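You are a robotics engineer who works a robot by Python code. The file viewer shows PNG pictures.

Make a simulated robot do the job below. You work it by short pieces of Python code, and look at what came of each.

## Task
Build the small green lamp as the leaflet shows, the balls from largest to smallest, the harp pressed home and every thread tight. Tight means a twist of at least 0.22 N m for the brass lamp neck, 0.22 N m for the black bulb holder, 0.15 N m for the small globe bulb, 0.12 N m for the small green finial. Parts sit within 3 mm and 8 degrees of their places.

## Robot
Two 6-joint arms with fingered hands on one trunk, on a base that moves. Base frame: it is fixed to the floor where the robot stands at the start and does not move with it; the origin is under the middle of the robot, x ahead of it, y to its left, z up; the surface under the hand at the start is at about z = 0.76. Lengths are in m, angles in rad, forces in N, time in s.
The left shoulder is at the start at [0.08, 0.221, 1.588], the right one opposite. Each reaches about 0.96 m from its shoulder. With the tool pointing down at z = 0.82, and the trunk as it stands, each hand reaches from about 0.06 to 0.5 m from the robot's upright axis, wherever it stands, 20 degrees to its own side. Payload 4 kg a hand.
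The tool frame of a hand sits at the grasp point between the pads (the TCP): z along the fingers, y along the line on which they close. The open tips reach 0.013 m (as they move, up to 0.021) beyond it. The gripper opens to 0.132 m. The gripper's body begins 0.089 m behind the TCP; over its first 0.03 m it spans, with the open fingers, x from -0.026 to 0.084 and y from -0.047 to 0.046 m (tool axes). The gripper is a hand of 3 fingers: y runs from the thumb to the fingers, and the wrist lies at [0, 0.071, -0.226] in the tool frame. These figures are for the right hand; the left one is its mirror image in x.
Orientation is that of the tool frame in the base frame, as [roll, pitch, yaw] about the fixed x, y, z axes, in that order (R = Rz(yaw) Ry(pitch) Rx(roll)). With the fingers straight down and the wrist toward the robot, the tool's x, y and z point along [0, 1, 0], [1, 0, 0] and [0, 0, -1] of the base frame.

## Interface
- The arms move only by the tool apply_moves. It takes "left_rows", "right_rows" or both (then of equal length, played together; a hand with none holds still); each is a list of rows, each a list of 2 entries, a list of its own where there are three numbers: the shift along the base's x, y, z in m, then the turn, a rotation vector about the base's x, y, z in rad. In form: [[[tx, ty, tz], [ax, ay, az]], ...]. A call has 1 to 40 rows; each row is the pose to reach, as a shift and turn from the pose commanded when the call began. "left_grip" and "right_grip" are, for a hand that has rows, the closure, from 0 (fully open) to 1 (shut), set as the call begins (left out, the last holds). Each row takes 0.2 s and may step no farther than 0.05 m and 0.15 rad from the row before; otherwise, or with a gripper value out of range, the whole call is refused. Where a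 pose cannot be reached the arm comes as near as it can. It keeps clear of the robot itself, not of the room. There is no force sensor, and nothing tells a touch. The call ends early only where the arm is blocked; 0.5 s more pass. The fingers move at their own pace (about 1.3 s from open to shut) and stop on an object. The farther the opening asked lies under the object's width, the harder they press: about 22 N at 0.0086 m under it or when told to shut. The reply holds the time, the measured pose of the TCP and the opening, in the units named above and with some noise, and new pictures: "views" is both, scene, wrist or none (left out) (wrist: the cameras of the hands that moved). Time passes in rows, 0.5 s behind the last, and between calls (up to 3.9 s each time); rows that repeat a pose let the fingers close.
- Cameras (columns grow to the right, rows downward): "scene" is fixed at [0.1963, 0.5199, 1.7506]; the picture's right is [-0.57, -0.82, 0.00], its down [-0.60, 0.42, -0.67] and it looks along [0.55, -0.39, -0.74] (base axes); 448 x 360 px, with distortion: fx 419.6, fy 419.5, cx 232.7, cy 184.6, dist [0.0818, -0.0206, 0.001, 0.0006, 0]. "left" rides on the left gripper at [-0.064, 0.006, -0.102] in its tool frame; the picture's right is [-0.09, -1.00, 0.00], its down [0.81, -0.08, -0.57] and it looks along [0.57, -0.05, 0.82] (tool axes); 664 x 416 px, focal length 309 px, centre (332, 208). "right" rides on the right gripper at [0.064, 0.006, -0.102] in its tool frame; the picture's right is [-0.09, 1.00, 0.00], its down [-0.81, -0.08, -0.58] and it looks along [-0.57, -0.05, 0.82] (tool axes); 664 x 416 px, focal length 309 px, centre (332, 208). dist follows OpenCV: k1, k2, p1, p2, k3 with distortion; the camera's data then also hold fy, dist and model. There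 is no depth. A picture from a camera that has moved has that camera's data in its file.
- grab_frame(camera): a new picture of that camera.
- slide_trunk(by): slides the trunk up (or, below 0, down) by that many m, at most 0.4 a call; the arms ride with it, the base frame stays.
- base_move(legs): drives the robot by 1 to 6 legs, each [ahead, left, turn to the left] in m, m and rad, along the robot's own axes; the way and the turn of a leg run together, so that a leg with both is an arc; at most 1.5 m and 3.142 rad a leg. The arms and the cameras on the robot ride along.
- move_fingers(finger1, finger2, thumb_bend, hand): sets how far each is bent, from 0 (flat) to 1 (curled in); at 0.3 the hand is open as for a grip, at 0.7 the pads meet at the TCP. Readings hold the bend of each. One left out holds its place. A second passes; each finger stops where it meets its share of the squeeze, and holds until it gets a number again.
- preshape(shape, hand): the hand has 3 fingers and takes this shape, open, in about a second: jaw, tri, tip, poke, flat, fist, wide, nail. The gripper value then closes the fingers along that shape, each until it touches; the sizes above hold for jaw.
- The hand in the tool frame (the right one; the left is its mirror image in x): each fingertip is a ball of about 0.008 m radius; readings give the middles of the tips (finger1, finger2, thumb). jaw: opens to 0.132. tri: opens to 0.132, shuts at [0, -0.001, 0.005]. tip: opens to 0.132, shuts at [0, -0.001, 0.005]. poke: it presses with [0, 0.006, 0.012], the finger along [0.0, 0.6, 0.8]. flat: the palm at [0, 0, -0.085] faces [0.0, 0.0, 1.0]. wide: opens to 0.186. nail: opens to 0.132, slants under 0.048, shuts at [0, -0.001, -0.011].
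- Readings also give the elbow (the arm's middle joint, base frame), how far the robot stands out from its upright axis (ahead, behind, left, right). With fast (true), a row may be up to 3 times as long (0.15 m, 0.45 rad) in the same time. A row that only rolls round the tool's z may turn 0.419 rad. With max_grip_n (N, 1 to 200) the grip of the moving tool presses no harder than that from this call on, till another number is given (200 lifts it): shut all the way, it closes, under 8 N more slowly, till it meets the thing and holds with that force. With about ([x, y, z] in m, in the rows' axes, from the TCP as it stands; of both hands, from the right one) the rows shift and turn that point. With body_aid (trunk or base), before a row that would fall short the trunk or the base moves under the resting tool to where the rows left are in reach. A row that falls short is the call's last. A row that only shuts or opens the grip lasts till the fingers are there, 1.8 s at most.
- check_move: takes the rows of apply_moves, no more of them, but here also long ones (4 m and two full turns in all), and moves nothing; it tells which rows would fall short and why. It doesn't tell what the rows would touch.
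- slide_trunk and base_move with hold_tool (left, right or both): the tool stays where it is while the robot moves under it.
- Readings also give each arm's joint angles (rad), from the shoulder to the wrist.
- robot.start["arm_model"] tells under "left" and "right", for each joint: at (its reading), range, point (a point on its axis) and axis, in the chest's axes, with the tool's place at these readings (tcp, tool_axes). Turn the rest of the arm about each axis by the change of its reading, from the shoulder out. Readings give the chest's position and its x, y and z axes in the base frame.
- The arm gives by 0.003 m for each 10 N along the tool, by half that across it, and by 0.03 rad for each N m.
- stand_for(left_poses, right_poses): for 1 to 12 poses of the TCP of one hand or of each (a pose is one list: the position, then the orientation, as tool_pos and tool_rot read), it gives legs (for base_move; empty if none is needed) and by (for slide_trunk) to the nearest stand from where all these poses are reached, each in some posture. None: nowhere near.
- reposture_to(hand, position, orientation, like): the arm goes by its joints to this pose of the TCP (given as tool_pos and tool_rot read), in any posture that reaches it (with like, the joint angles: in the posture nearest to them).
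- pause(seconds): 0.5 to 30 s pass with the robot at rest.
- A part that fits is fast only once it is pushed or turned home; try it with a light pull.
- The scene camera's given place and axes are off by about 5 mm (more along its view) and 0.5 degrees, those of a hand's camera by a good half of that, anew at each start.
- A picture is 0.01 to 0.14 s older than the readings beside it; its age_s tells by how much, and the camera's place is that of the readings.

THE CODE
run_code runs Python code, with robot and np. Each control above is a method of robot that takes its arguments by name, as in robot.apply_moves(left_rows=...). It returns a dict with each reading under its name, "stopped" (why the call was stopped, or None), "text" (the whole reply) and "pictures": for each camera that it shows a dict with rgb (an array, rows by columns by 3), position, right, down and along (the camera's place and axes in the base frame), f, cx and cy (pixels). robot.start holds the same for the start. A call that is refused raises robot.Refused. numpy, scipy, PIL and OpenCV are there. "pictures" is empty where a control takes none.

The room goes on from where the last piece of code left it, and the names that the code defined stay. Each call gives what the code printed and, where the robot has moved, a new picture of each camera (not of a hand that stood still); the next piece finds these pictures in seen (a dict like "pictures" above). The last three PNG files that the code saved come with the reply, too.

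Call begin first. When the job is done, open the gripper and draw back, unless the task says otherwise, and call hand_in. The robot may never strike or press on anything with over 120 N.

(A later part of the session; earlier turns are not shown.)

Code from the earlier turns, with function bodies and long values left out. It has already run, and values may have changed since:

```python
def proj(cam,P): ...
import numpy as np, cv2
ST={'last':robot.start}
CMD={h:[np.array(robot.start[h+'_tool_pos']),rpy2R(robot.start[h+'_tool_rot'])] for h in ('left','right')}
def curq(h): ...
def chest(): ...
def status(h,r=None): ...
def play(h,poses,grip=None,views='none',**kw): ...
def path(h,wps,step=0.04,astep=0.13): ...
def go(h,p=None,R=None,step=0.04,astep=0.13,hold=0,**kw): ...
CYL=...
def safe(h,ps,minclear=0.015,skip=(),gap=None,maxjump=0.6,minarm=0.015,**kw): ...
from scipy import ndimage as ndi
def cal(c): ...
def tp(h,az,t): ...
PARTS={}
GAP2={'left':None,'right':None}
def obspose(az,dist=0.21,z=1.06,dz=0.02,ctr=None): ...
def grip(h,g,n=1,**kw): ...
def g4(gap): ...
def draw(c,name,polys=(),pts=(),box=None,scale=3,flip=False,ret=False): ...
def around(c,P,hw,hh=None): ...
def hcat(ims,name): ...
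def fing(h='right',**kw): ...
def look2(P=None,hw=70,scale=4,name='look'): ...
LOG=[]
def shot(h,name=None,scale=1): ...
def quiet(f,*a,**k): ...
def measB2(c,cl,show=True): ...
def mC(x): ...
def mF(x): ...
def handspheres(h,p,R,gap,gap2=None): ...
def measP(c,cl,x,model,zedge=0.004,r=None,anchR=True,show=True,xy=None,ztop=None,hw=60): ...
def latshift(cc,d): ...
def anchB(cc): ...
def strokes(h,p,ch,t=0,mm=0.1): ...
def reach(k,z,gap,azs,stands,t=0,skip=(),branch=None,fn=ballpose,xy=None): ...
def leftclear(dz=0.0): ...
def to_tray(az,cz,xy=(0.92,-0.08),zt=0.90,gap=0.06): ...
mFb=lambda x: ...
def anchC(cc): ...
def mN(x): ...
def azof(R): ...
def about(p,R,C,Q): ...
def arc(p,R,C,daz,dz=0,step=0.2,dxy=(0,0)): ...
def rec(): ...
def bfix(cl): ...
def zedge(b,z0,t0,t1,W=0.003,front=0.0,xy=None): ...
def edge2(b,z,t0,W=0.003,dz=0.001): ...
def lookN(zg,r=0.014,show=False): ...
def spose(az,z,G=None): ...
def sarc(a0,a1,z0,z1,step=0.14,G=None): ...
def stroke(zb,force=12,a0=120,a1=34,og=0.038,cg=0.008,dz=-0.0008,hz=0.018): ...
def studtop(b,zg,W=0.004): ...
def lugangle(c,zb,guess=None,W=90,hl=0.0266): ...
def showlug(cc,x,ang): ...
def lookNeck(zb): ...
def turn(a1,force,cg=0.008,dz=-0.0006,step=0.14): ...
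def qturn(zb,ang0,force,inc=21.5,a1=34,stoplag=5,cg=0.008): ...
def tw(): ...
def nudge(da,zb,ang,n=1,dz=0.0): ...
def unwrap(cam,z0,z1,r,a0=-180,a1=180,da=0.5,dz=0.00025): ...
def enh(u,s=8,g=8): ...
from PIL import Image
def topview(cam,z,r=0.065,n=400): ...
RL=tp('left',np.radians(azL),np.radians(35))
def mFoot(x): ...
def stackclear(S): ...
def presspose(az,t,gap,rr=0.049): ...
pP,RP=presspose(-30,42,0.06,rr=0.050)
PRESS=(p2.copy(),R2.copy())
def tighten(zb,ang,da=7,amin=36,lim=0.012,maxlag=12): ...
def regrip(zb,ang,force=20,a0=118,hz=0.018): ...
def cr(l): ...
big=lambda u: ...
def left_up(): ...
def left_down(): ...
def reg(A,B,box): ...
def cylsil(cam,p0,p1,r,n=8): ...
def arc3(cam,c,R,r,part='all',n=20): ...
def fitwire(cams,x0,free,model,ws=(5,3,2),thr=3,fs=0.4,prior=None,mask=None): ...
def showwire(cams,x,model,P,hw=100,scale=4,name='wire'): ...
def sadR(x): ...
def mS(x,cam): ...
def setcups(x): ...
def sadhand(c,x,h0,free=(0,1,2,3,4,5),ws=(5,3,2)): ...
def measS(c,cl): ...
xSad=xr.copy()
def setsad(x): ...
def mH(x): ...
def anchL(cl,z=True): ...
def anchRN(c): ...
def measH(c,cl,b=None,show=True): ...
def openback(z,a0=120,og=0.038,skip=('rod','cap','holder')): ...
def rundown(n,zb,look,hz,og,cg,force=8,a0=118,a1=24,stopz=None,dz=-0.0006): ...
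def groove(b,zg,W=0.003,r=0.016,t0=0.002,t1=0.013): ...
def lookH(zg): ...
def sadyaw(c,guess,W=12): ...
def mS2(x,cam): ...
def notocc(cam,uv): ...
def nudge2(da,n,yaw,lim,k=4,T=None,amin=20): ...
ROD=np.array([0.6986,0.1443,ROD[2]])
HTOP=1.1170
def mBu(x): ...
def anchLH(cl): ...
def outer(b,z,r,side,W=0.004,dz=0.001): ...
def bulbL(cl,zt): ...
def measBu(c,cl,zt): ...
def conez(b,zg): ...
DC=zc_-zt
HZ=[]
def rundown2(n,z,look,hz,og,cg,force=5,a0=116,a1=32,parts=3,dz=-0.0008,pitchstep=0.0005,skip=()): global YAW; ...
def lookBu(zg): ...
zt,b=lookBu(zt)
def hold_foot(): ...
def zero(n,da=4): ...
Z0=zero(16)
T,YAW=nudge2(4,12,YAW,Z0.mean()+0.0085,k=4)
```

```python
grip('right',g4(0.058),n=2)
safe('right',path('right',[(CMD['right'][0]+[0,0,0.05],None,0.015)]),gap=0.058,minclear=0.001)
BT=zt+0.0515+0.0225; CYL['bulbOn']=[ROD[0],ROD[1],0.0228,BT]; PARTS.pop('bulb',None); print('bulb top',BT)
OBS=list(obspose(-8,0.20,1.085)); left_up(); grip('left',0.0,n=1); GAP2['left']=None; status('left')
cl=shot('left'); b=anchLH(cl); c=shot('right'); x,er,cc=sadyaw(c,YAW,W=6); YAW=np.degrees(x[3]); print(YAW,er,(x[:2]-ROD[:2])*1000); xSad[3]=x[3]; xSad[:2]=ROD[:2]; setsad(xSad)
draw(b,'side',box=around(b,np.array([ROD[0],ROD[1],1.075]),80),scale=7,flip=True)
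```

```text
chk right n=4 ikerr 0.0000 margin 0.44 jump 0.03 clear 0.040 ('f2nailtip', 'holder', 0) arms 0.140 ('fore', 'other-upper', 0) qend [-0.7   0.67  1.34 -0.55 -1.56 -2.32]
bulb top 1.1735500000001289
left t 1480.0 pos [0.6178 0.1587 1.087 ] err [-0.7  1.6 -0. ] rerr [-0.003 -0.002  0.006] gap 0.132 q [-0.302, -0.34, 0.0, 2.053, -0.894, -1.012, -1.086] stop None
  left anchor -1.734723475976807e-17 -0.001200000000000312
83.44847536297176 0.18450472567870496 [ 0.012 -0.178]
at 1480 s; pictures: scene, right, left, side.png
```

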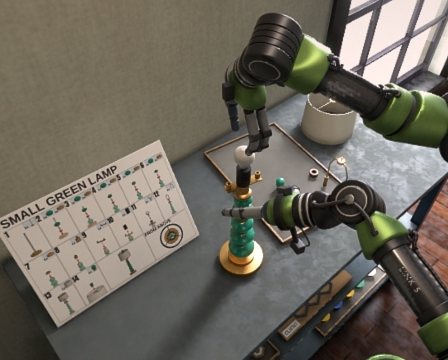

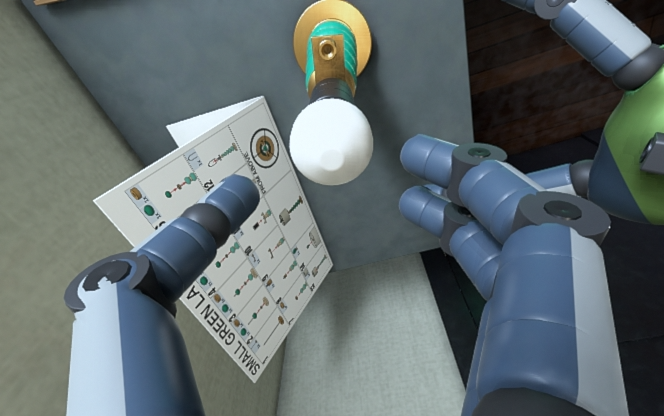

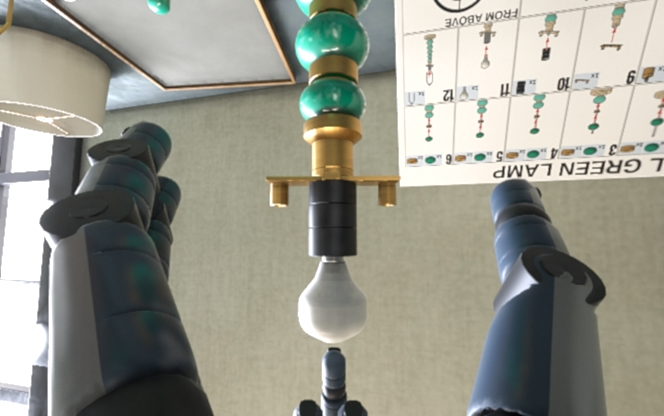

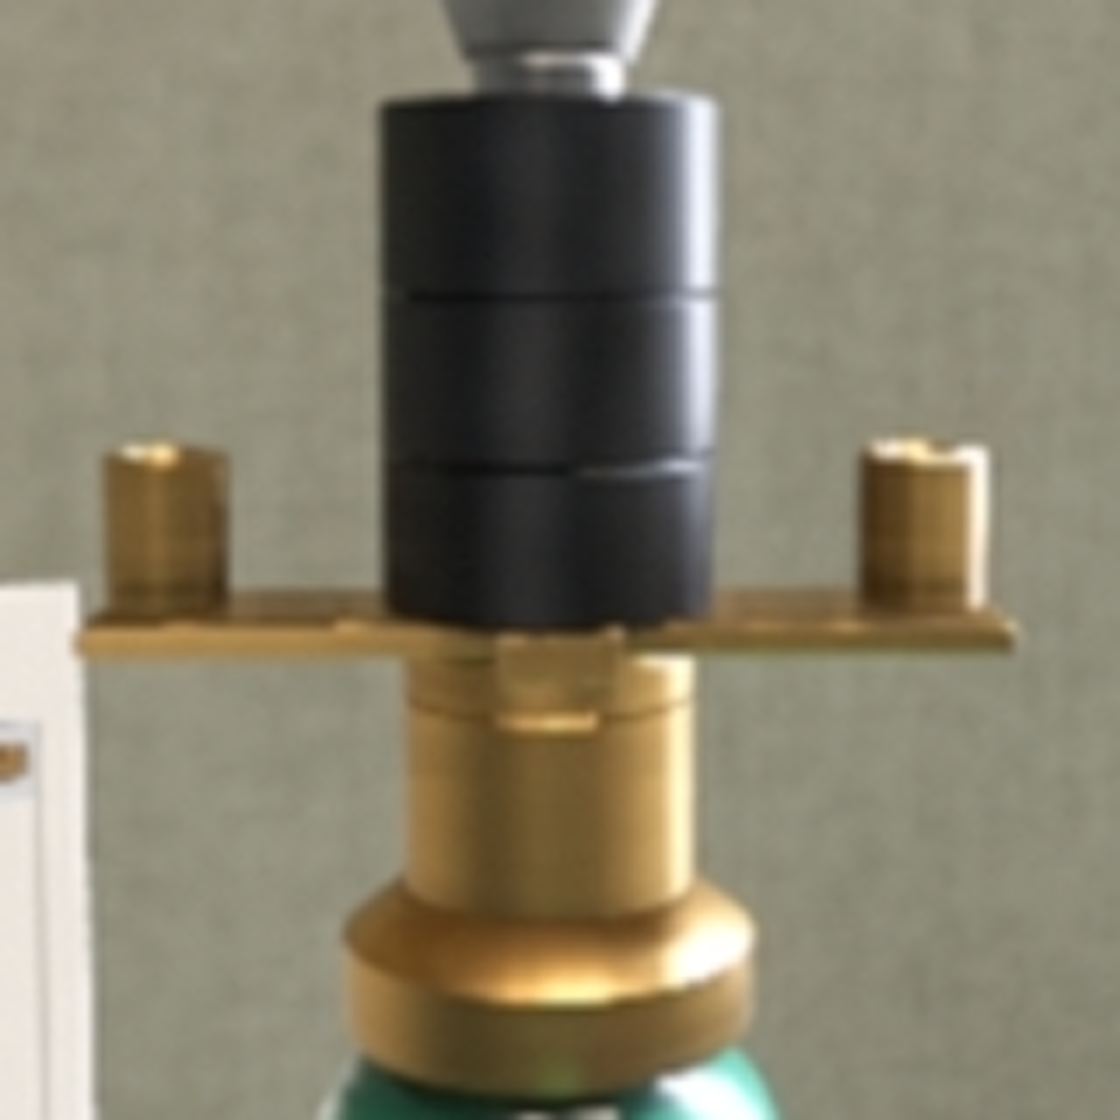

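```python
Ls=[l for l in LOG if l['hand']=='left' and abs(l['cmd'][0][2]-1.1184)<0.004 and abs(l['cmd'][0][1]-0.1605)<0.003]
ims=[]
for l in (Ls[0],Ls[-1],cl):
    b_=quiet(anchLH,l); A=np.radians(np.arange(130,215,0.1)); Z=np.arange(1.073,1.056,-0.00005)
    P=np.stack(np.broadcast_arrays(ROD[0]+0.0146*np.cos(A)[None],ROD[1]+0.0146*np.sin(A)[None],Z[:,None]),-1).reshape(-1,3); uv=proj(b_,P)
    u=ndi.map_coordinates(b_['rgb'].astype(float).mean(2),[uv[:,1],uv[:,0]],order=3).reshape(len(Z),-1); u=(u-u.mean())*4+128
    u=np.repeat(np.clip(u,0,255)[...,None],3,2).astype(np.uint8)
    for a_ in range(140,215,10): u[:12,(a_-130)*10]=[255,0,0]
    ims.append(u)
Image.fromarray(np.vstack(ims)).save('lug.png'); print(len(Ls))
```

```text
32
at 1480 s; pictures: lug.png
```

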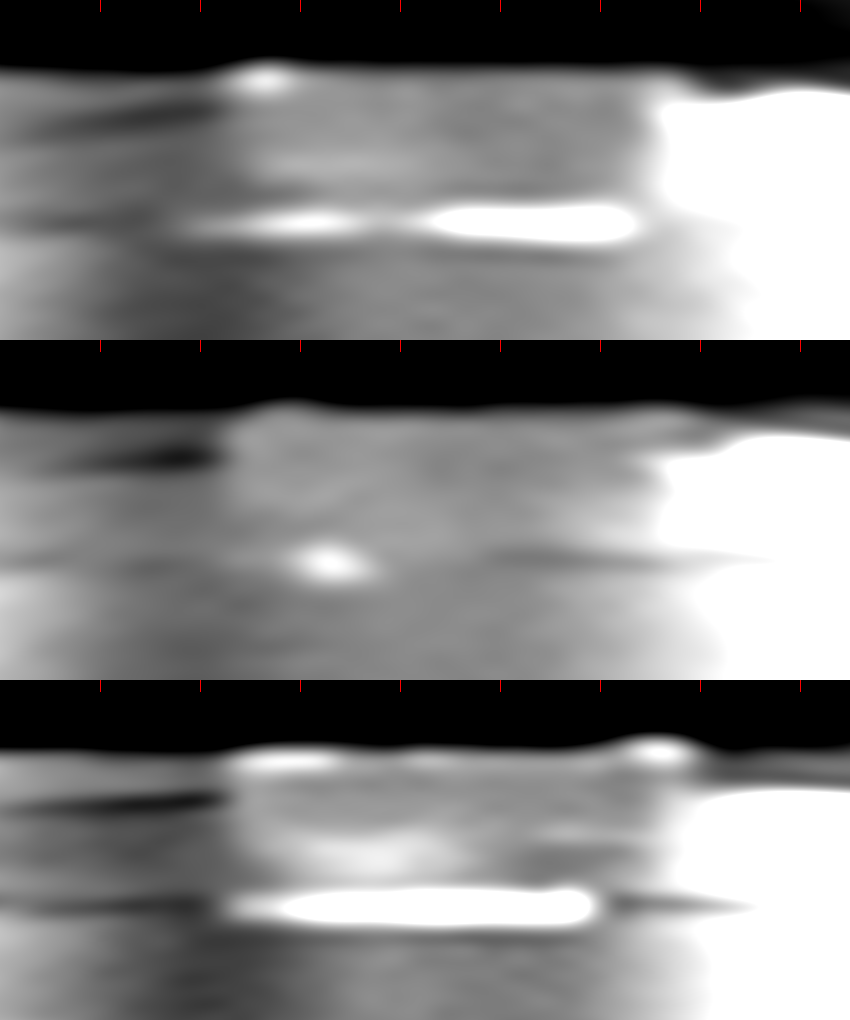

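```python
def bulbclear(S):
    prof=np.array([(0.007,1.121),(0.011,1.130),(0.0223,1.144),(0.0223,1.160),(0.007,1.1735),(0,1.1735)]); prof=np.concatenate([np.linspace(prof[i],prof[i+1],15) for i in range(5)])
    return min((np.hypot(prof[:,0]-np.hypot(*(P[:2]-ROD[:2])),prof[:,1]-P[2]).min()-r,nm) for P,r,nm in S)
GS=np.array([0.0004,0.0012,0]); ZH=1.109
print([bulbclear(handspheres('right',*spose(100,ZH),g)) for g in (0.056,0.043,0.026)],[bulbclear(handspheres('right',*spose(100,z),0.056)) for z in (1.17,1.15,1.13)])
hold_foot()
safe('right',sarc(azof(CMD['right'][1]),112,CMD['right'][0][2],1.19)+[spose(112,z) for z in np.arange(1.18,ZH-0.001,-0.0101)],gap=0.058,minclear=0.001,skip=('bulbOn',)); go('right',*spose(112,ZH),hold=1); status('right')
c=shot('right','a',2)
```

```text
[(np.float64(0.010338612501160417), 'f1j1'), (np.float64(0.009201398668582153), 'f1j1'), (np.float64(0.007031494613107201), 'f1mid')] [(np.float64(0.006566001940045453), 'f1tip'), (np.float64(0.005681696557104019), 'f1tip'), (np.float64(0.010346586928365814), 'f1j2')]
chk left n=21 ikerr 0.0000 margin 0.58 jump 0.26 clear 0.012 ('f1nailtip', 'table', 20) arms 0.088 ('fore', 'other-fore', 0) qend [-0.03  0.21  0.61 -1.89 -0.19 -0.1 ]
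left t 1488.4 pos [0.6786 0.1673 0.7961] err [3.2 4.  3.9] rerr [-0.007 -0.005  0.003] gap 0.0623 q [-0.017, 0.192, 0.0, 0.658, -1.778, -0.173, -0.206] stop None
chk right n=12 ikerr 0.0000 margin 0.24 jump 0.12 clear 0.013 ('f2tip', 'holder', 11) arms 0.137 ('f2nailtip', 'other-fore', 11) qend [-0.66  0.55  1.28 -0.28 -1.19 -2.71]
right t 1492.0 pos [0.6979 0.1453 1.1064] err [-2.5  0.2 -2.6] rerr [-0.003 -0.001 -0.004] gap 0.058 q [-0.665, 0.531, 0.0, 1.3, -0.288, -1.192, -2.702] stop None
at 1492 s; pictures: scene, right, left, a.png
```

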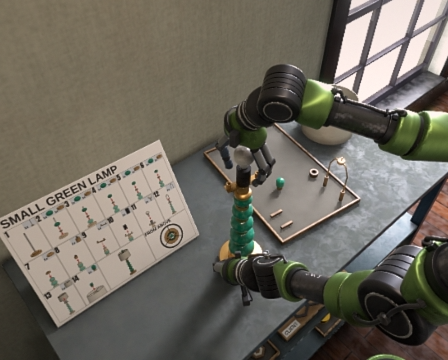

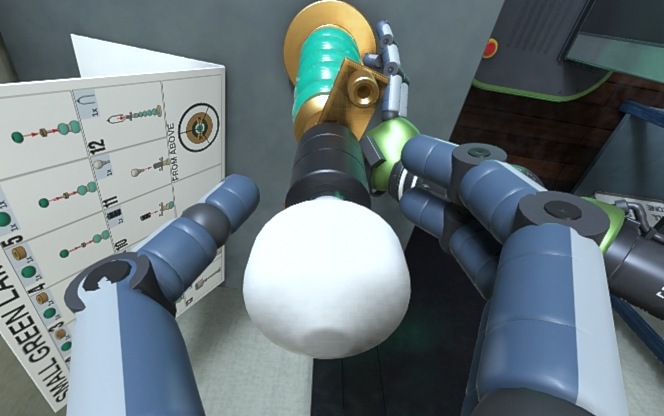

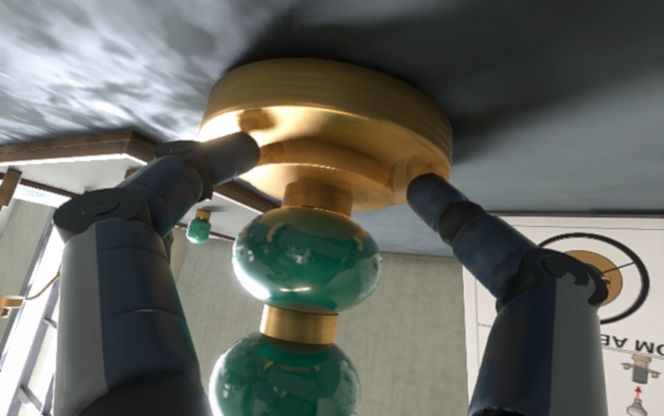

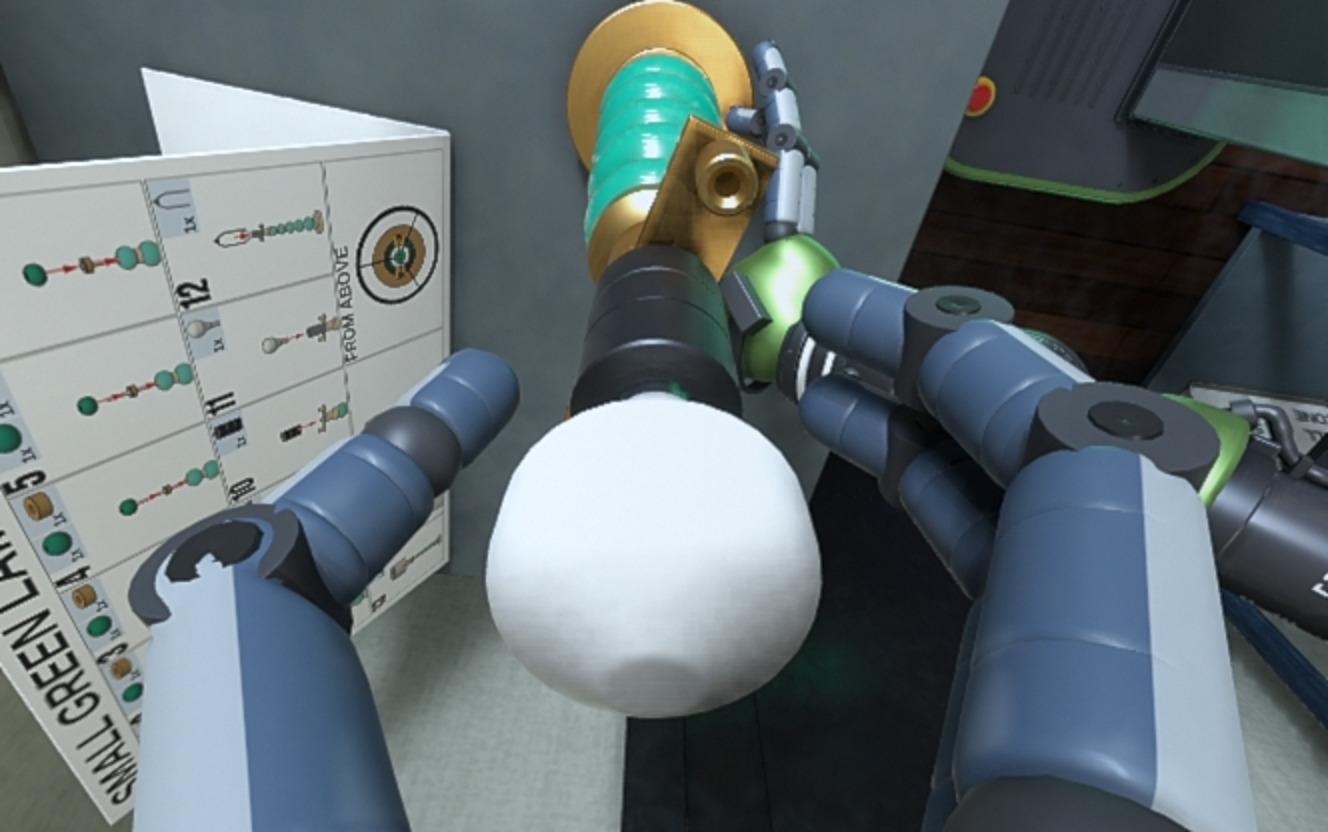

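```python
import inspect,time
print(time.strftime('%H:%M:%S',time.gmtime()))
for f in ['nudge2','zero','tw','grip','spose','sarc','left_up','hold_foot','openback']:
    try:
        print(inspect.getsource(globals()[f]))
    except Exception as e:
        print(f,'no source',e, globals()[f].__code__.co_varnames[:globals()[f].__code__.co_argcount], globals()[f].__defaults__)
status()
```

```text
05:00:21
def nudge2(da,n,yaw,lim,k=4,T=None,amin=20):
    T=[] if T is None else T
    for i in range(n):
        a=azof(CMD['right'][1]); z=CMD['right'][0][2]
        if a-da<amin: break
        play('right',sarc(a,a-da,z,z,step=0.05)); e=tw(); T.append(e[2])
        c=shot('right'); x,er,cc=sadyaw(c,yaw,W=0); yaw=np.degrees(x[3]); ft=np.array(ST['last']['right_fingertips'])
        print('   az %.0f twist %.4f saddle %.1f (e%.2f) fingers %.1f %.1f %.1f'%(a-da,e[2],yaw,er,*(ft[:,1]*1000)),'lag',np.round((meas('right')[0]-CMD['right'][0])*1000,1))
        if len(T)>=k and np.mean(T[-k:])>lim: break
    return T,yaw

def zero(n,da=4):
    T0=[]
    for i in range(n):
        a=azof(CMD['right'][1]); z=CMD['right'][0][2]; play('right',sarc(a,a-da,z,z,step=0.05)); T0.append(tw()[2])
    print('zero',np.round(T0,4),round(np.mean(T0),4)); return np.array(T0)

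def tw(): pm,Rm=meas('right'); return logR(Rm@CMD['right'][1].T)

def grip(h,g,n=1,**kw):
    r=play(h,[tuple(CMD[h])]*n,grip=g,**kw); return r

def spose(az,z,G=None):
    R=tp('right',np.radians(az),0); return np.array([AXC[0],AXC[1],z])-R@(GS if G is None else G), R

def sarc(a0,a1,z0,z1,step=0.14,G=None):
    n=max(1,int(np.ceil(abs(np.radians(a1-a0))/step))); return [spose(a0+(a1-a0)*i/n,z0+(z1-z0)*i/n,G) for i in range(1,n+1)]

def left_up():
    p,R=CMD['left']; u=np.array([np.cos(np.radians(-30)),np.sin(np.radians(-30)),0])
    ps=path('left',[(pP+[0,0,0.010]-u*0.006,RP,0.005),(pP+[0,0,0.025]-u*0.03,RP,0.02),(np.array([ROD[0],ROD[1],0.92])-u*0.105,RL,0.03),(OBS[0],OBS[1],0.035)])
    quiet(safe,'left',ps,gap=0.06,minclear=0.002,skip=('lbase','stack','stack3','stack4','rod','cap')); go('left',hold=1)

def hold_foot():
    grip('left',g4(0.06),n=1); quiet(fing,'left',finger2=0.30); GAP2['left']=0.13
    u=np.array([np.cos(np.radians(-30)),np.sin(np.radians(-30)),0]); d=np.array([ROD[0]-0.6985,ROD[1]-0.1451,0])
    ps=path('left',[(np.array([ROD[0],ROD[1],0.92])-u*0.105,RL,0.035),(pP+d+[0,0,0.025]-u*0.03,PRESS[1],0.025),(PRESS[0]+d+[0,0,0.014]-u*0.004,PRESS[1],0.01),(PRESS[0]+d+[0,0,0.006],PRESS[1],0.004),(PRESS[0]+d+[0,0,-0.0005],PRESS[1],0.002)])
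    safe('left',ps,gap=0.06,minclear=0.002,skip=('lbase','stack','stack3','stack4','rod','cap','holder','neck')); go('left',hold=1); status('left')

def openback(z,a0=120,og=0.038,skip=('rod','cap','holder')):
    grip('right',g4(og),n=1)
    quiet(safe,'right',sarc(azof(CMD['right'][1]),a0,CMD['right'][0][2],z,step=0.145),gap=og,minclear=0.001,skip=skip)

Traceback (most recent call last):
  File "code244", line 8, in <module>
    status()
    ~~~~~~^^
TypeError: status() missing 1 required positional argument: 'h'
at 1492 s; pictures: none, as the robot has not moved
```

```python
status('right'); status('left')
Z0=zero(3,0.01)
grip('right',g4(0.012),n=2,max_grip_n=24); status('right')
print(np.array(ST['last']['right_fingertips']).round(4))
T,YAW=nudge2(5,9,YAW,0.016); print(np.round(T,4))
```

```text
right t 1492.0 pos [0.6979 0.1453 1.1064] err [-2.5  0.2 -2.6] rerr [-0.003 -0.001 -0.004] gap 0.058 q [-0.665, 0.531, 0.0, 1.3, -0.288, -1.192, -2.702] stop None
left t 1492.0 pos [0.6787 0.1674 0.7961] err [3.3 4.1 3.9] rerr [-0.007 -0.005  0.003] gap 0.0623 q [-0.017, 0.192, 0.0, 0.656, -1.777, -0.173, -0.206] stop None
zero [-0.004  -0.0038 -0.0037] -0.0038
right t 1494.5 pos [0.6993 0.1457 1.1081] err [-1.1  0.6 -0.9] rerr [-0.004 -0.002 -0.003] gap 0.0266 q [-0.665, 0.531, 0.0, 1.302, -0.288, -1.194, -2.704] stop None
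[[ 0.012   0.0181  0.004 ]
 [-0.012   0.0185  0.0038]
 [ 0.0001 -0.0225  0.0028]]
   az 107 twist 0.0046 saddle 83.3 (e0.18) fingers 18.1 19.2 -22.5 lag [-1.2  0.3 -0.9]
   az 102 twist 0.0049 saddle 82.9 (e0.23) fingers 17.3 19.2 -22.5 lag [-1.2 -0.3 -2.4]
   az 97 twist 0.0121 saddle 82.7 (e0.16) fingers 15.7 20.8 -20.8 lag [-1.1 -0.7 -2.5]
   az 92 twist 0.0134 saddle 82.5 (e0.22) fingers 15.7 20.8 -20.8 lag [-1.4 -1.7 -1.5]
   az 87 twist 0.0117 saddle 82.1 (e0.18) fingers 15.7 20.8 -20.8 lag [-1.6 -1.9 -1.6]
   az 82 twist 0.0179 saddle 82.2 (e0.19) fingers 15.7 20.8 -20.8 lag [-1.5 -1.8 -1.7]
   az 77 twist 0.0172 saddle 82.2 (e0.20) fingers 16.0 21.2 -20.8 lag [-0.8 -3.2 -1.3]
   az 72 twist 0.0185 saddle 81.9 (e0.20) fingers 16.0 21.2 -20.3 lag [-0.8 -3.4 -1.3]
[0.0046 0.0049 0.0121 0.0134 0.0117 0.0179 0.0172 0.0185]
at 1502 s; pictures: scene, right
```

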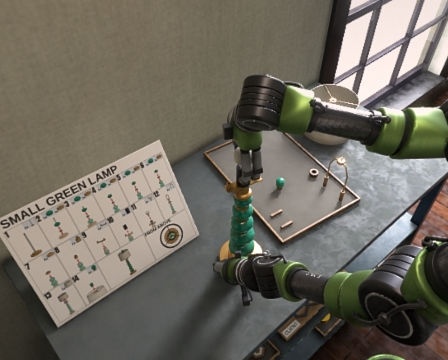

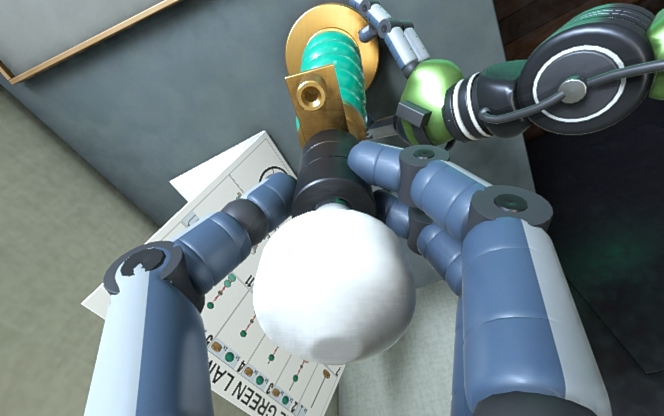

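```python
a=azof(CMD['right'][1]); z=CMD['right'][0][2]
play('right',sarc(a,a+1.0,z,z,step=0.05))
grip('right',g4(0.066),n=2); status('right')
print(np.array(ST['last']['right_fingertips']).round(4))
c=shot('right')
from PIL import Image
Image.fromarray(c['rgb']).save('a.png')
```

```text
right t 1503.9 pos [0.6991 0.1442 1.107 ] err [-1.6 -0.1 -2. ] rerr [-0.003  0.    -0.004] gap 0.0661 q [-0.723, 0.634, 0.0, 1.127, -0.637, -1.463, -2.009] stop None
[[ 0.0117  0.0407  0.0053]
 [-0.0125  0.0412  0.0047]
 [-0.0002 -0.0423  0.0044]]
at 1504 s; pictures: scene, right, a.png
```

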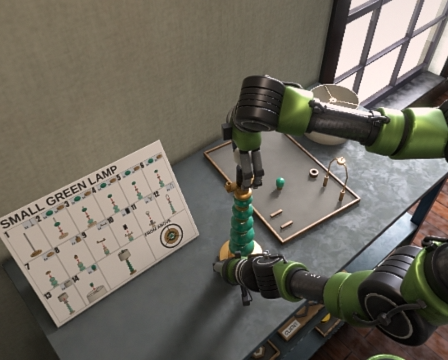

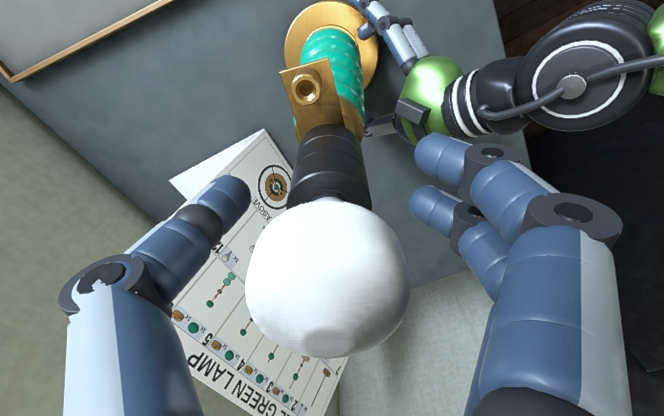

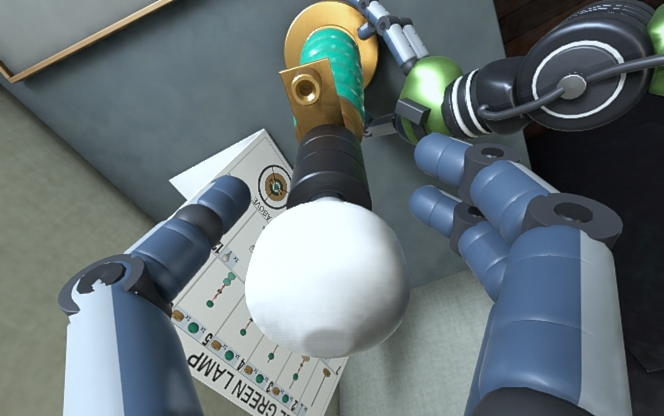

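```python
a=azof(CMD['right'][1]); z=CMD['right'][0][2]
ps=path('right',[(spose(a,1.15)[0],spose(a,1.15)[1],0.012),(spose(a,1.225)[0],spose(a,1.225)[1],0.02)])
safe('right',ps,gap=0.066,minclear=0.001,skip=('rod','cap','holder'))
go('right',hold=1); status('right')
left_up(); grip('left',0,n=1); GAP2['left']=None; status('left')
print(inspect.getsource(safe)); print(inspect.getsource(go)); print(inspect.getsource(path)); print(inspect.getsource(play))
```

```text
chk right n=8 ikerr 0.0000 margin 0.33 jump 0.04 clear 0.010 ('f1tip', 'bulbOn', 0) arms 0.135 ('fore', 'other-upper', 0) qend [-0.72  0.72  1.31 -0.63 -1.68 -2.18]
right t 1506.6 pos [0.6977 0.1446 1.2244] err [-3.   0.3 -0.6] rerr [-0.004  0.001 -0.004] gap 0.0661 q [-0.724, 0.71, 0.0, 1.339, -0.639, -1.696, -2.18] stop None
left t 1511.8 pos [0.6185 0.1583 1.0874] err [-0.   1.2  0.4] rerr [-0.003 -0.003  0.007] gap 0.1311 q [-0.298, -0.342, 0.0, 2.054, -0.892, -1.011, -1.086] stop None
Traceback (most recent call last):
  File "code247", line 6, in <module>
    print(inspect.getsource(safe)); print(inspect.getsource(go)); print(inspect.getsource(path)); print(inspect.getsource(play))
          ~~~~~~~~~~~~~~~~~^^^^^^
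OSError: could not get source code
at 1512 s; pictures: scene, right, left
```

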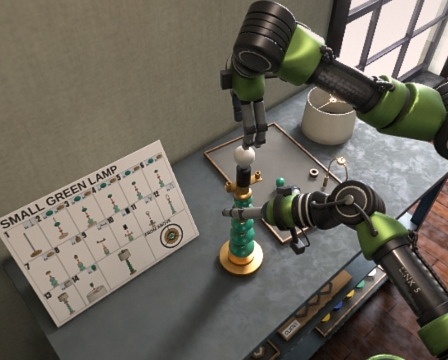

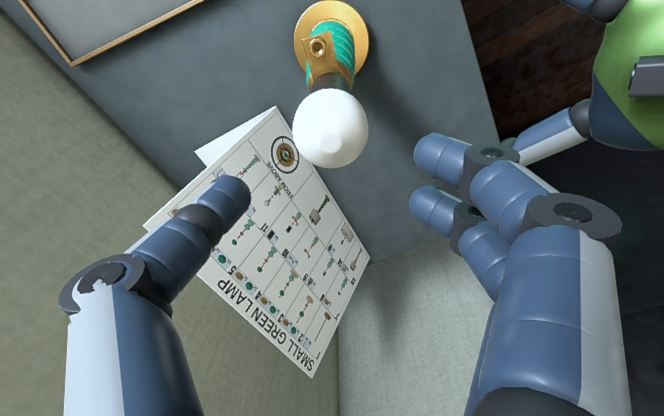

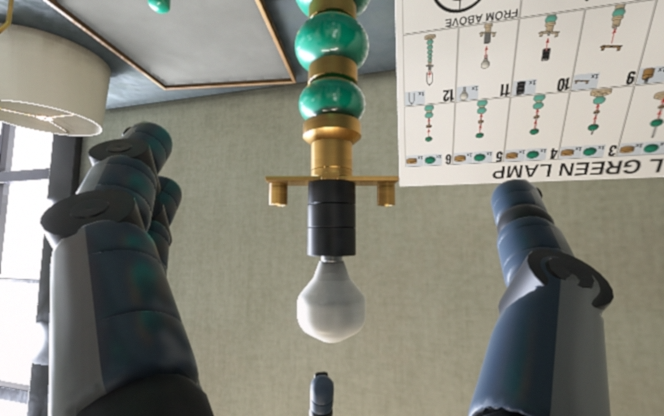

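```python
import types
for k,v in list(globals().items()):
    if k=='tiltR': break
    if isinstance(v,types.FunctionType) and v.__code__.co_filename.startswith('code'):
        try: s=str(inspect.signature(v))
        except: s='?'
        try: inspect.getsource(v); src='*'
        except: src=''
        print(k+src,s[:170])
print(list(LOG[-1].keys()) if isinstance(LOG[-1],dict) else type(LOG[-1]), len(LOG))
```

```text
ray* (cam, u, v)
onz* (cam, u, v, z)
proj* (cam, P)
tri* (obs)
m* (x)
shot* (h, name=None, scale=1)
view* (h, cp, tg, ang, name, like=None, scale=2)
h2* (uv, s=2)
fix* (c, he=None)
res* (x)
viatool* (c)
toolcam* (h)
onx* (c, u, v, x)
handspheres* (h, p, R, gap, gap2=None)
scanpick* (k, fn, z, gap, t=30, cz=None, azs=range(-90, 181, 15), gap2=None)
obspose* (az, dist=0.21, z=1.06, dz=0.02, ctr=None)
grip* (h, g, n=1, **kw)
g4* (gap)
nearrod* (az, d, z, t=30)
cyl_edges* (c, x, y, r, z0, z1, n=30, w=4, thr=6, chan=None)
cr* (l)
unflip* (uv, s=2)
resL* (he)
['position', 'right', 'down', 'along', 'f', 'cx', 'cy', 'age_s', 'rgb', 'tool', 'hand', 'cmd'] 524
at 1512 s; pictures: none, as the robot has not moved
```

```python
print(ST['last']['robot x, y, heading'],chest()[0], curq('right'))
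HC=np.array([0.7326,-0.2305])
for cz in (1.36,1.42,1.47,1.52,1.586):
    ch=(chest()[0]*[1,1,0]+[0,0,cz],chest()[1])
    for z in (0.905,0.96,1.0):
        print(cz,z,[s for s in strokes('right',np.array([HC[0],HC[1],z]),ch) if s[0]>0])
ch=chest()
for z in (1.20,1.22,1.24,1.28,1.32,1.36): print('rod',z,strokes('right',np.array([ROD[0],ROD[1],z]),ch))
print(tp('right',0,0))
```

```text
[0.1315, -0.0801, 0.139] [ 0.1361 -0.0779  1.5839] [-0.724  0.709  1.34  -0.641 -1.696 -2.18 ]
1.36 0.905 [(60, 110, 170, 'q6-1.4 q7+2.9'), (60, 20, 80, 'q6-1.9 q7-1.9'), (40, 130, 170, 'q6+1.5 q7-0.6'), (40, 20, 60, 'q6+1.9 q7+1.2')]
1.36 0.96 [(50, 30, 80, 'q6-1.9 q7-2.2'), (40, 120, 160, 'q6-1.6 q7+2.8'), (30, 130, 160, 'q6+1.6 q7-0.5'), (30, 30, 60, 'q6+1.9 q7+1.0')]
1.36 1.0 [(40, 40, 80, 'q6-1.9 q7-2.4'), (30, 120, 150, 'q6-1.7 q7+2.8'), (20, 130, 150, 'q6+1.7 q7-0.5'), (20, 40, 60, 'q6+1.9 q7+0.8')]
1.42 0.905 [(80, 110, 190, 'q6-1.2 q7+2.9'), (70, 10, 80, 'q6-1.8 q7-1.7'), (60, 130, 190, 'q6+1.3 q7-0.7'), (50, 10, 60, 'q6+1.8 q7+1.5')]
1.42 0.96 [(70, 110, 180, 'q6-1.4 q7+2.9'), (60, 20, 80, 'q6-1.8 q7-1.9'), (50, 130, 180, 'q6+1.5 q7-0.6'), (40, 20, 60, 'q6+1.8 q7+1.2')]
1.42 1.0 [(50, 120, 170, 'q6-1.5 q7+2.8'), (50, 30, 80, 'q6-1.8 q7-2.1'), (40, 130, 170, 'q6+1.6 q7-0.5'), (30, 30, 60, 'q6+1.8 q7+1.0')]
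1.47 0.905 [(90, 110, 200, 'q6-1.1 q7+2.8'), (80, 0, 80, 'q6-1.8 q7-1.4'), (70, 130, 200, 'q6+1.2 q7-0.7'), (60, 0, 60, 'q6+1.8 q7+1.7')]
1.47 0.96 [(80, 110, 190, 'q6-1.2 q7+2.9'), (70, 10, 80, 'q6-1.8 q7-1.7'), (60, 130, 190, 'q6+1.3 q7-0.6'), (50, 10, 60, 'q6+1.8 q7+1.5')]
1.47 1.0 [(70, 110, 180, 'q6-1.4 q7+2.9'), (60, 20, 80, 'q6-1.8 q7-1.9'), (50, 130, 180, 'q6+1.5 q7-0.6'), (40, 20, 60, 'q6+1.8 q7+1.2')]
1.52 0.905 [(100, 110, 210, 'q6-0.9 q7+2.8'), (100, -20, 80, 'q6-1.9 q7-1.1'), (90, -20, 70, 'q6+1.9 q7+2.1'), (80, 130, 210, 'q6+1.1 q7-0.8')]
1.52 0.96 [(90, 110, 200, 'q6-1.1 q7+2.8'), (80, 0, 80, 'q6-1.8 q7-1.5'), (70, 130, 200, 'q6+1.2 q7-0.7'), (60, 0, 60, 'q6+1.8 q7+1.7')]
1.52 1.0 [(80, 110, 190, 'q6-1.2 q7+2.9'), (70, 10, 80, 'q6-1.8 q7-1.7'), (60, 130, 190, 'q6+1.3 q7-0.7'), (50, 10, 60, 'q6+1.8 q7+1.5')]
1.586 0.905 [(140, 110, 250, 'q6-0.8 q7+2.7'), (130, -50, 80, 'q6-1.7 q7-0.5'), (110, 120, 230, 'q6+0.8 q7-0.7'), (110, -40, 70, 'q6+1.7 q7+2.5')]
1.586 0.96 [(110, 110, 220, 'q6-0.9 q7+2.8'), (110, -30, 80, 'q6-1.9 q7-0.9'), (100, -30, 70, 'q6+1.9 q7+2.3'), (90, 130, 220, 'q6+1.0 q7-0.8')]
1.586 1.0 [(90, 110, 200, 'q6-1.0 q7+2.8'), (90, -10, 80, 'q6-1.9 q7-1.3'), (70, 130, 200, 'q6+1.2 q7-0.7'), (70, -10, 60, 'q6+1.9 q7+1.9')]
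rod 1.2 [(70, 150, 220, 'q6-1.4 q7+2.9'), (60, 50, 110, 'q6-1.8 q7-1.8'), (50, 170, 220, 'q6+1.5 q7-0.6'), (50, 50, 100, 'q6+1.8 q7+1.3')]
rod 1.22 [(70, 150, 220, 'q6-1.4 q7+2.9'), (60, 50, 110, 'q6-1.9 q7-1.8'), (50, 170, 220, 'q6+1.5 q7-0.6'), (50, 50, 100, 'q6+1.9 q7+1.3')]
rod 1.24 [(60, 150, 210, 'q6-1.5 q7+2.9'), (60, 50, 110, 'q6-1.9 q7-1.9'), (50, 50, 100, 'q6+1.9 q7+1.3'), (40, 170, 210, 'q6+1.6 q7-0.6')]
rod 1.28 [(60, 150, 210, 'q6-1.6 q7+2.9'), (50, 60, 110, 'q6-1.9 q7-2.1'), (40, 170, 210, 'q6+1.6 q7-0.6'), (40, 60, 100, 'q6+1.9 q7+1.1')]
rod 1.32 [(40, 160, 200, 'q6-1.7 q7+2.8'), (40, 70, 110, 'q6-1.9 q7-2.3'), (30, 170, 200, 'q6+1.7 q7-0.5'), (30, 70, 100, 'q6+1.9 q7+0.9')]
rod 1.36 [(30, 160, 190, 'q6-1.7 q7+2.8'), (30, 80, 110, 'q6-1.9 q7-2.4'), (20, 170, 190, 'q6+1.8 q7-0.5'), (20, 80, 100, 'q6+1.9 q7+0.7')]
[[-1.  0.  0.]
 [ 0.  1.  0.]
 [ 0.  0. -1.]]
at 1512 s; pictures: none, as the robot has not moved
```

```python
Raz=lambda a:tp('right',np.radians(a),0)
ps=path('right',[((0.71,0.0,1.225),Raz(70),0.035),((0.725,-0.15,1.10),Raz(68),0.035),((HC[0],HC[1]-0.0,0.975),Raz(68),0.03)])
safe('right',ps,gap=0.066,minclear=0.01); go('right',hold=1); status('right')
cH1=shot('right'); a=cal(cH1); Ph=np.array([HC[0],HC[1],0.89])
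draw(a,'a',box=around(a,Ph,150,110),scale=5,flip=True)
```

```text
chk right n=16 ikerr 0.0000 margin 0.24 jump 0.09 clear 0.036 ('f2nailtip', 'bulbOn', 0) arms 0.072 ('fore', 'other-fore', 0) qend [-0.06  0.14  1.49 -0.41 -1.06 -2.46]
right t 1516.9 pos [ 0.7292 -0.2317  0.9758] err [-3.4 -1.2  0.8] rerr [ 0.    -0.002 -0.   ] gap 0.0661 q [-0.054, 0.122, 0.0, 1.506, -0.417, -1.051, -2.464] stop None
at 1517 s; pictures: scene, right, a.png
```

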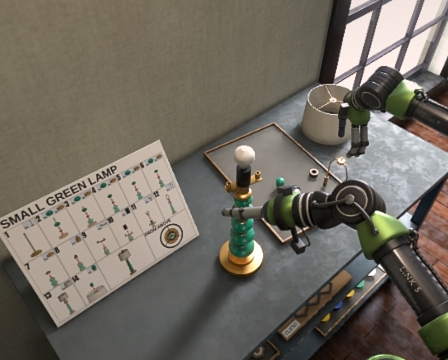

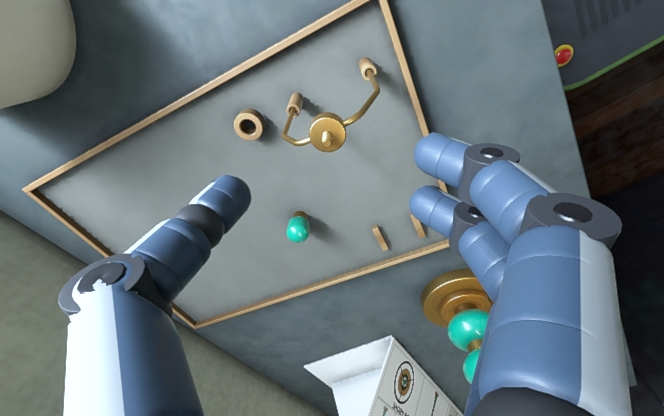

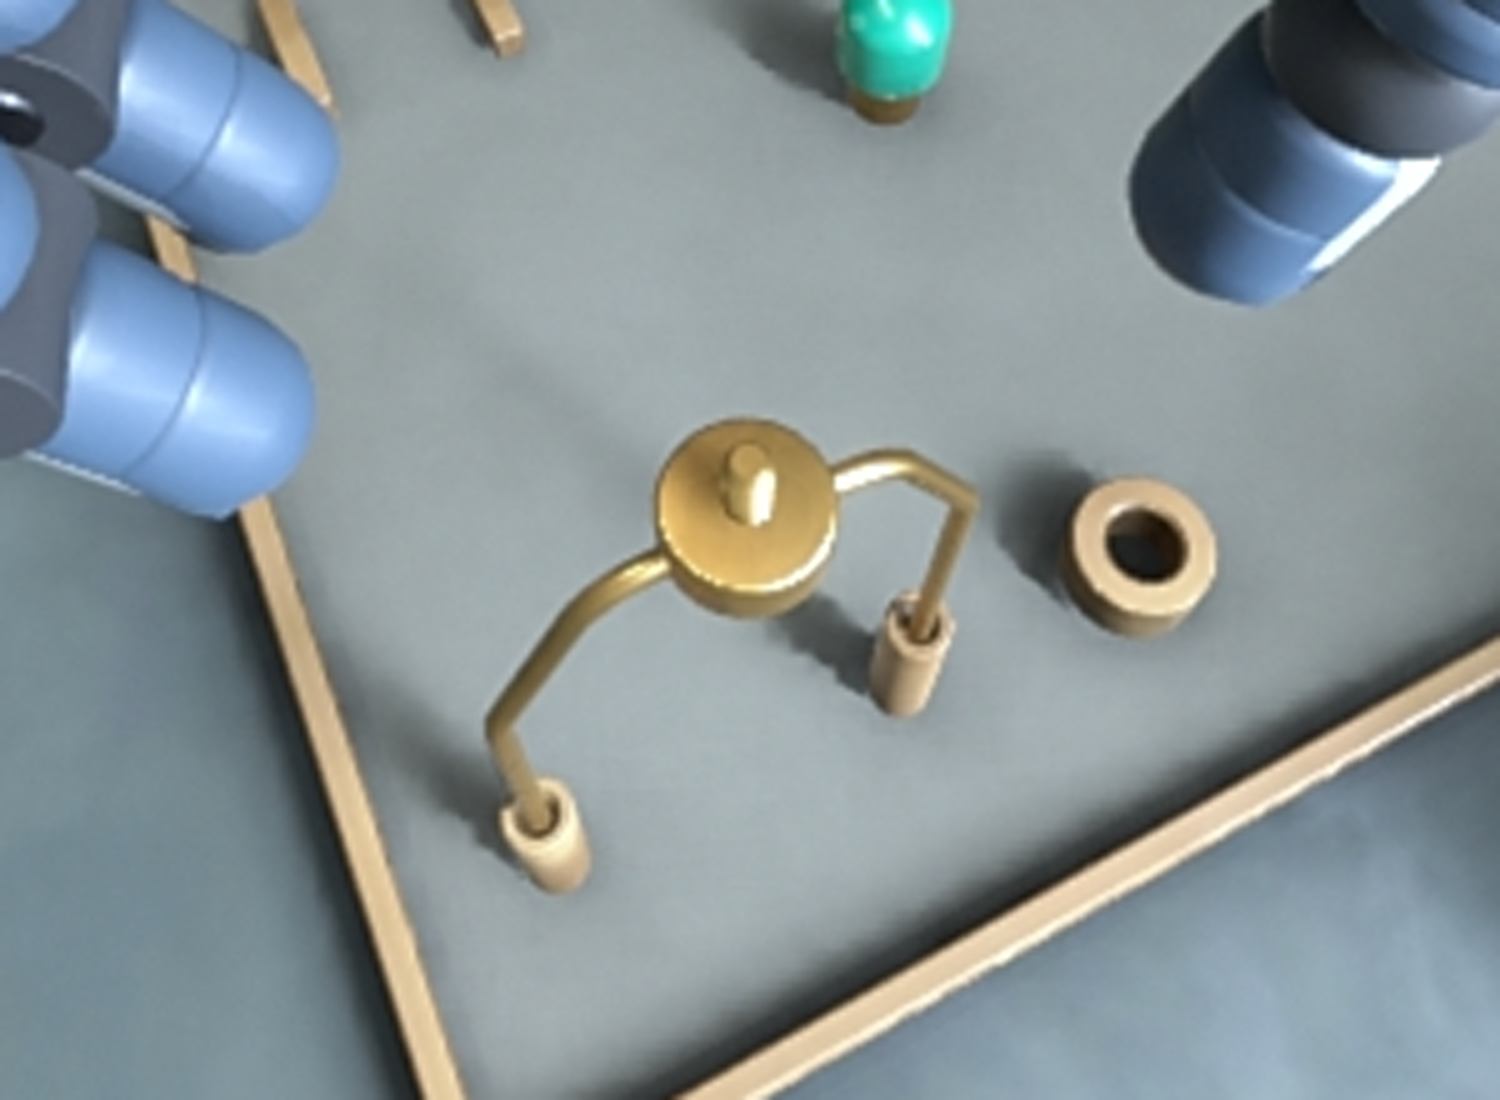

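```python
HV=[cH1]
def hv(xy,z,az,gap=0.066):
    safe('right',path('right',[((xy[0],xy[1],z),Raz(az),0.03)]),gap=gap,minclear=0.008); go('right',hold=1); c=shot('right'); HV.append(c); return c
xd=Raz(76)[:2,0]
c=hv(HC+xd*0.075,0.96,76)
c=hv(HC+xd*0.085,0.88,76)
a=cal(c); draw(a,'a',box=around(a,Ph-[0,0,0.03],170,130),scale=4.5,flip=True)
```

```text
chk right n=3 ikerr 0.0000 margin 0.17 jump 0.13 clear 0.044 ('f2nailtip', 'harpC', 0) arms 0.250 ('fore', 'other-fore', 0) qend [ 0.13  0.06  1.53 -0.2  -0.92 -2.83]
chk right n=3 ikerr 0.0000 margin 0.19 jump 0.11 clear 0.050 ('f2tip', 'harpB', 1) arms 0.279 ('fore', 'other-fore', 0) qend [ 0.16  0.1   1.24 -0.23 -0.68 -2.79]
at 1520 s; pictures: scene, right, a.png
```

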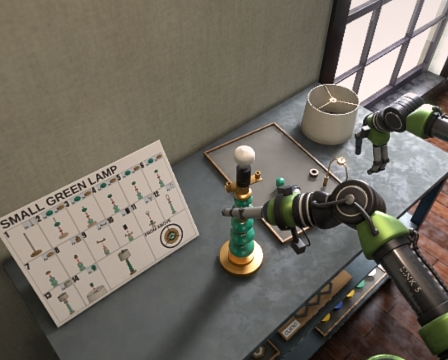

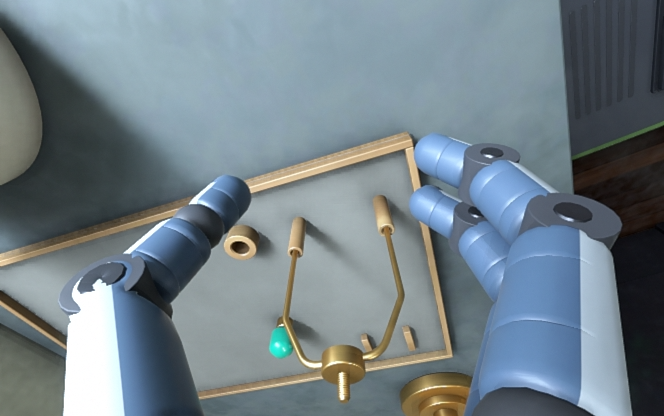

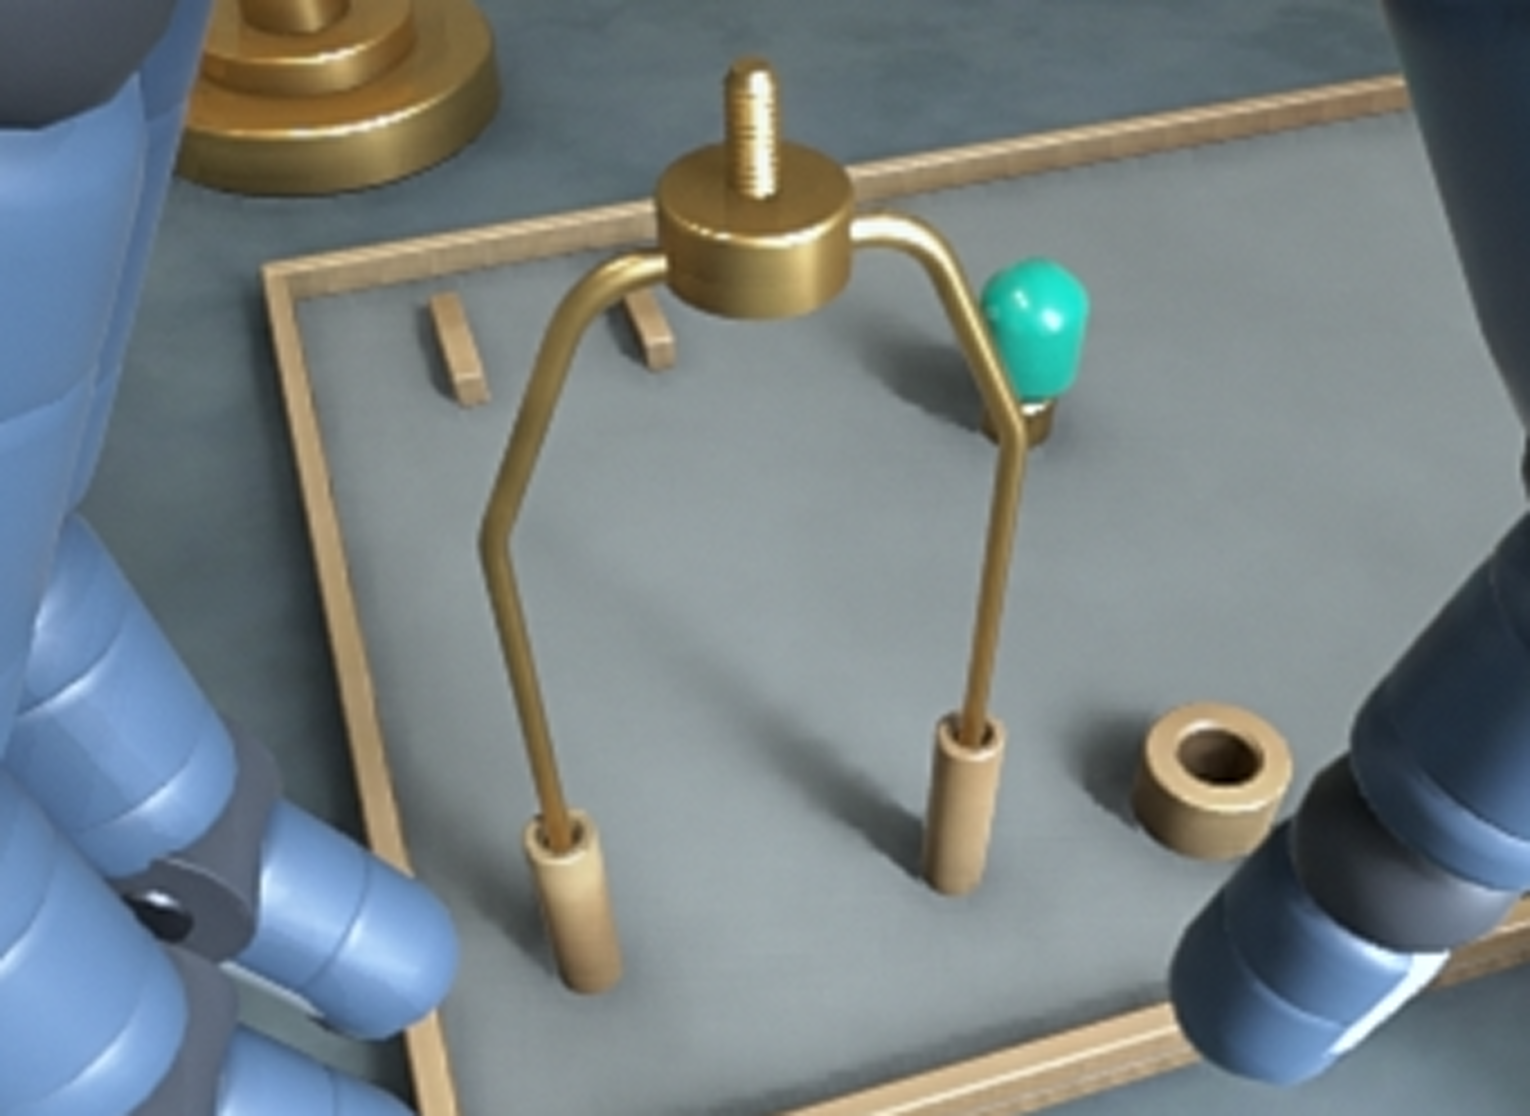

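```python
safe('right',path('right',[((HC[0]+xd[0]*0.085,HC[1]+xd[1]*0.085,0.965),None,0.03)]),gap=0.066,minclear=0.008)
c=hv(HC+Raz(35)[:2,0]*0.03,0.96,35)
c=hv(HC,0.955,-2)
ims=[draw(cal(c),None,box=around(cal(c),Ph-[0,0,0.02],110,110),scale=4,flip=True,ret=True) for c in HV[-2:]]; hcat(ims,'a')
for c in HV: print(np.round(cal(c)['position'],4))
```

```text
chk right n=3 ikerr 0.0000 margin 0.14 jump 0.10 clear 0.053 ('f2tip', 'harpB', 0) arms 0.280 ('upper', 'other-fore', 0) qend [ 0.16  0.05  1.56 -0.18 -0.93 -2.86]
chk right n=6 ikerr 0.0000 margin 0.34 jump 0.20 clear 0.037 ('f2nailtip', 'harpW3', 4) arms 0.227 ('fore', 'other-fore', 5) qend [-0.09  0.15  1.42 -0.66 -1.33 -1.87]
chk right n=5 ikerr 0.0000 margin 0.33 jump 0.12 clear 0.032 ('f2nailtip', 'harpC', 2) arms 0.216 ('fore', 'other-fore', 4) qend [-0.12  0.38  1.09 -0.67 -1.68 -1.28]
[ 0.6987 -0.2907  1.0789]
[ 0.6895 -0.3667  1.0622]
[ 0.6876 -0.3764  0.9827]
[ 0.6482 -0.2817  1.062 ]
[ 0.6654 -0.2223  1.0568]
at 1526 s; pictures: scene, right, a.png
```

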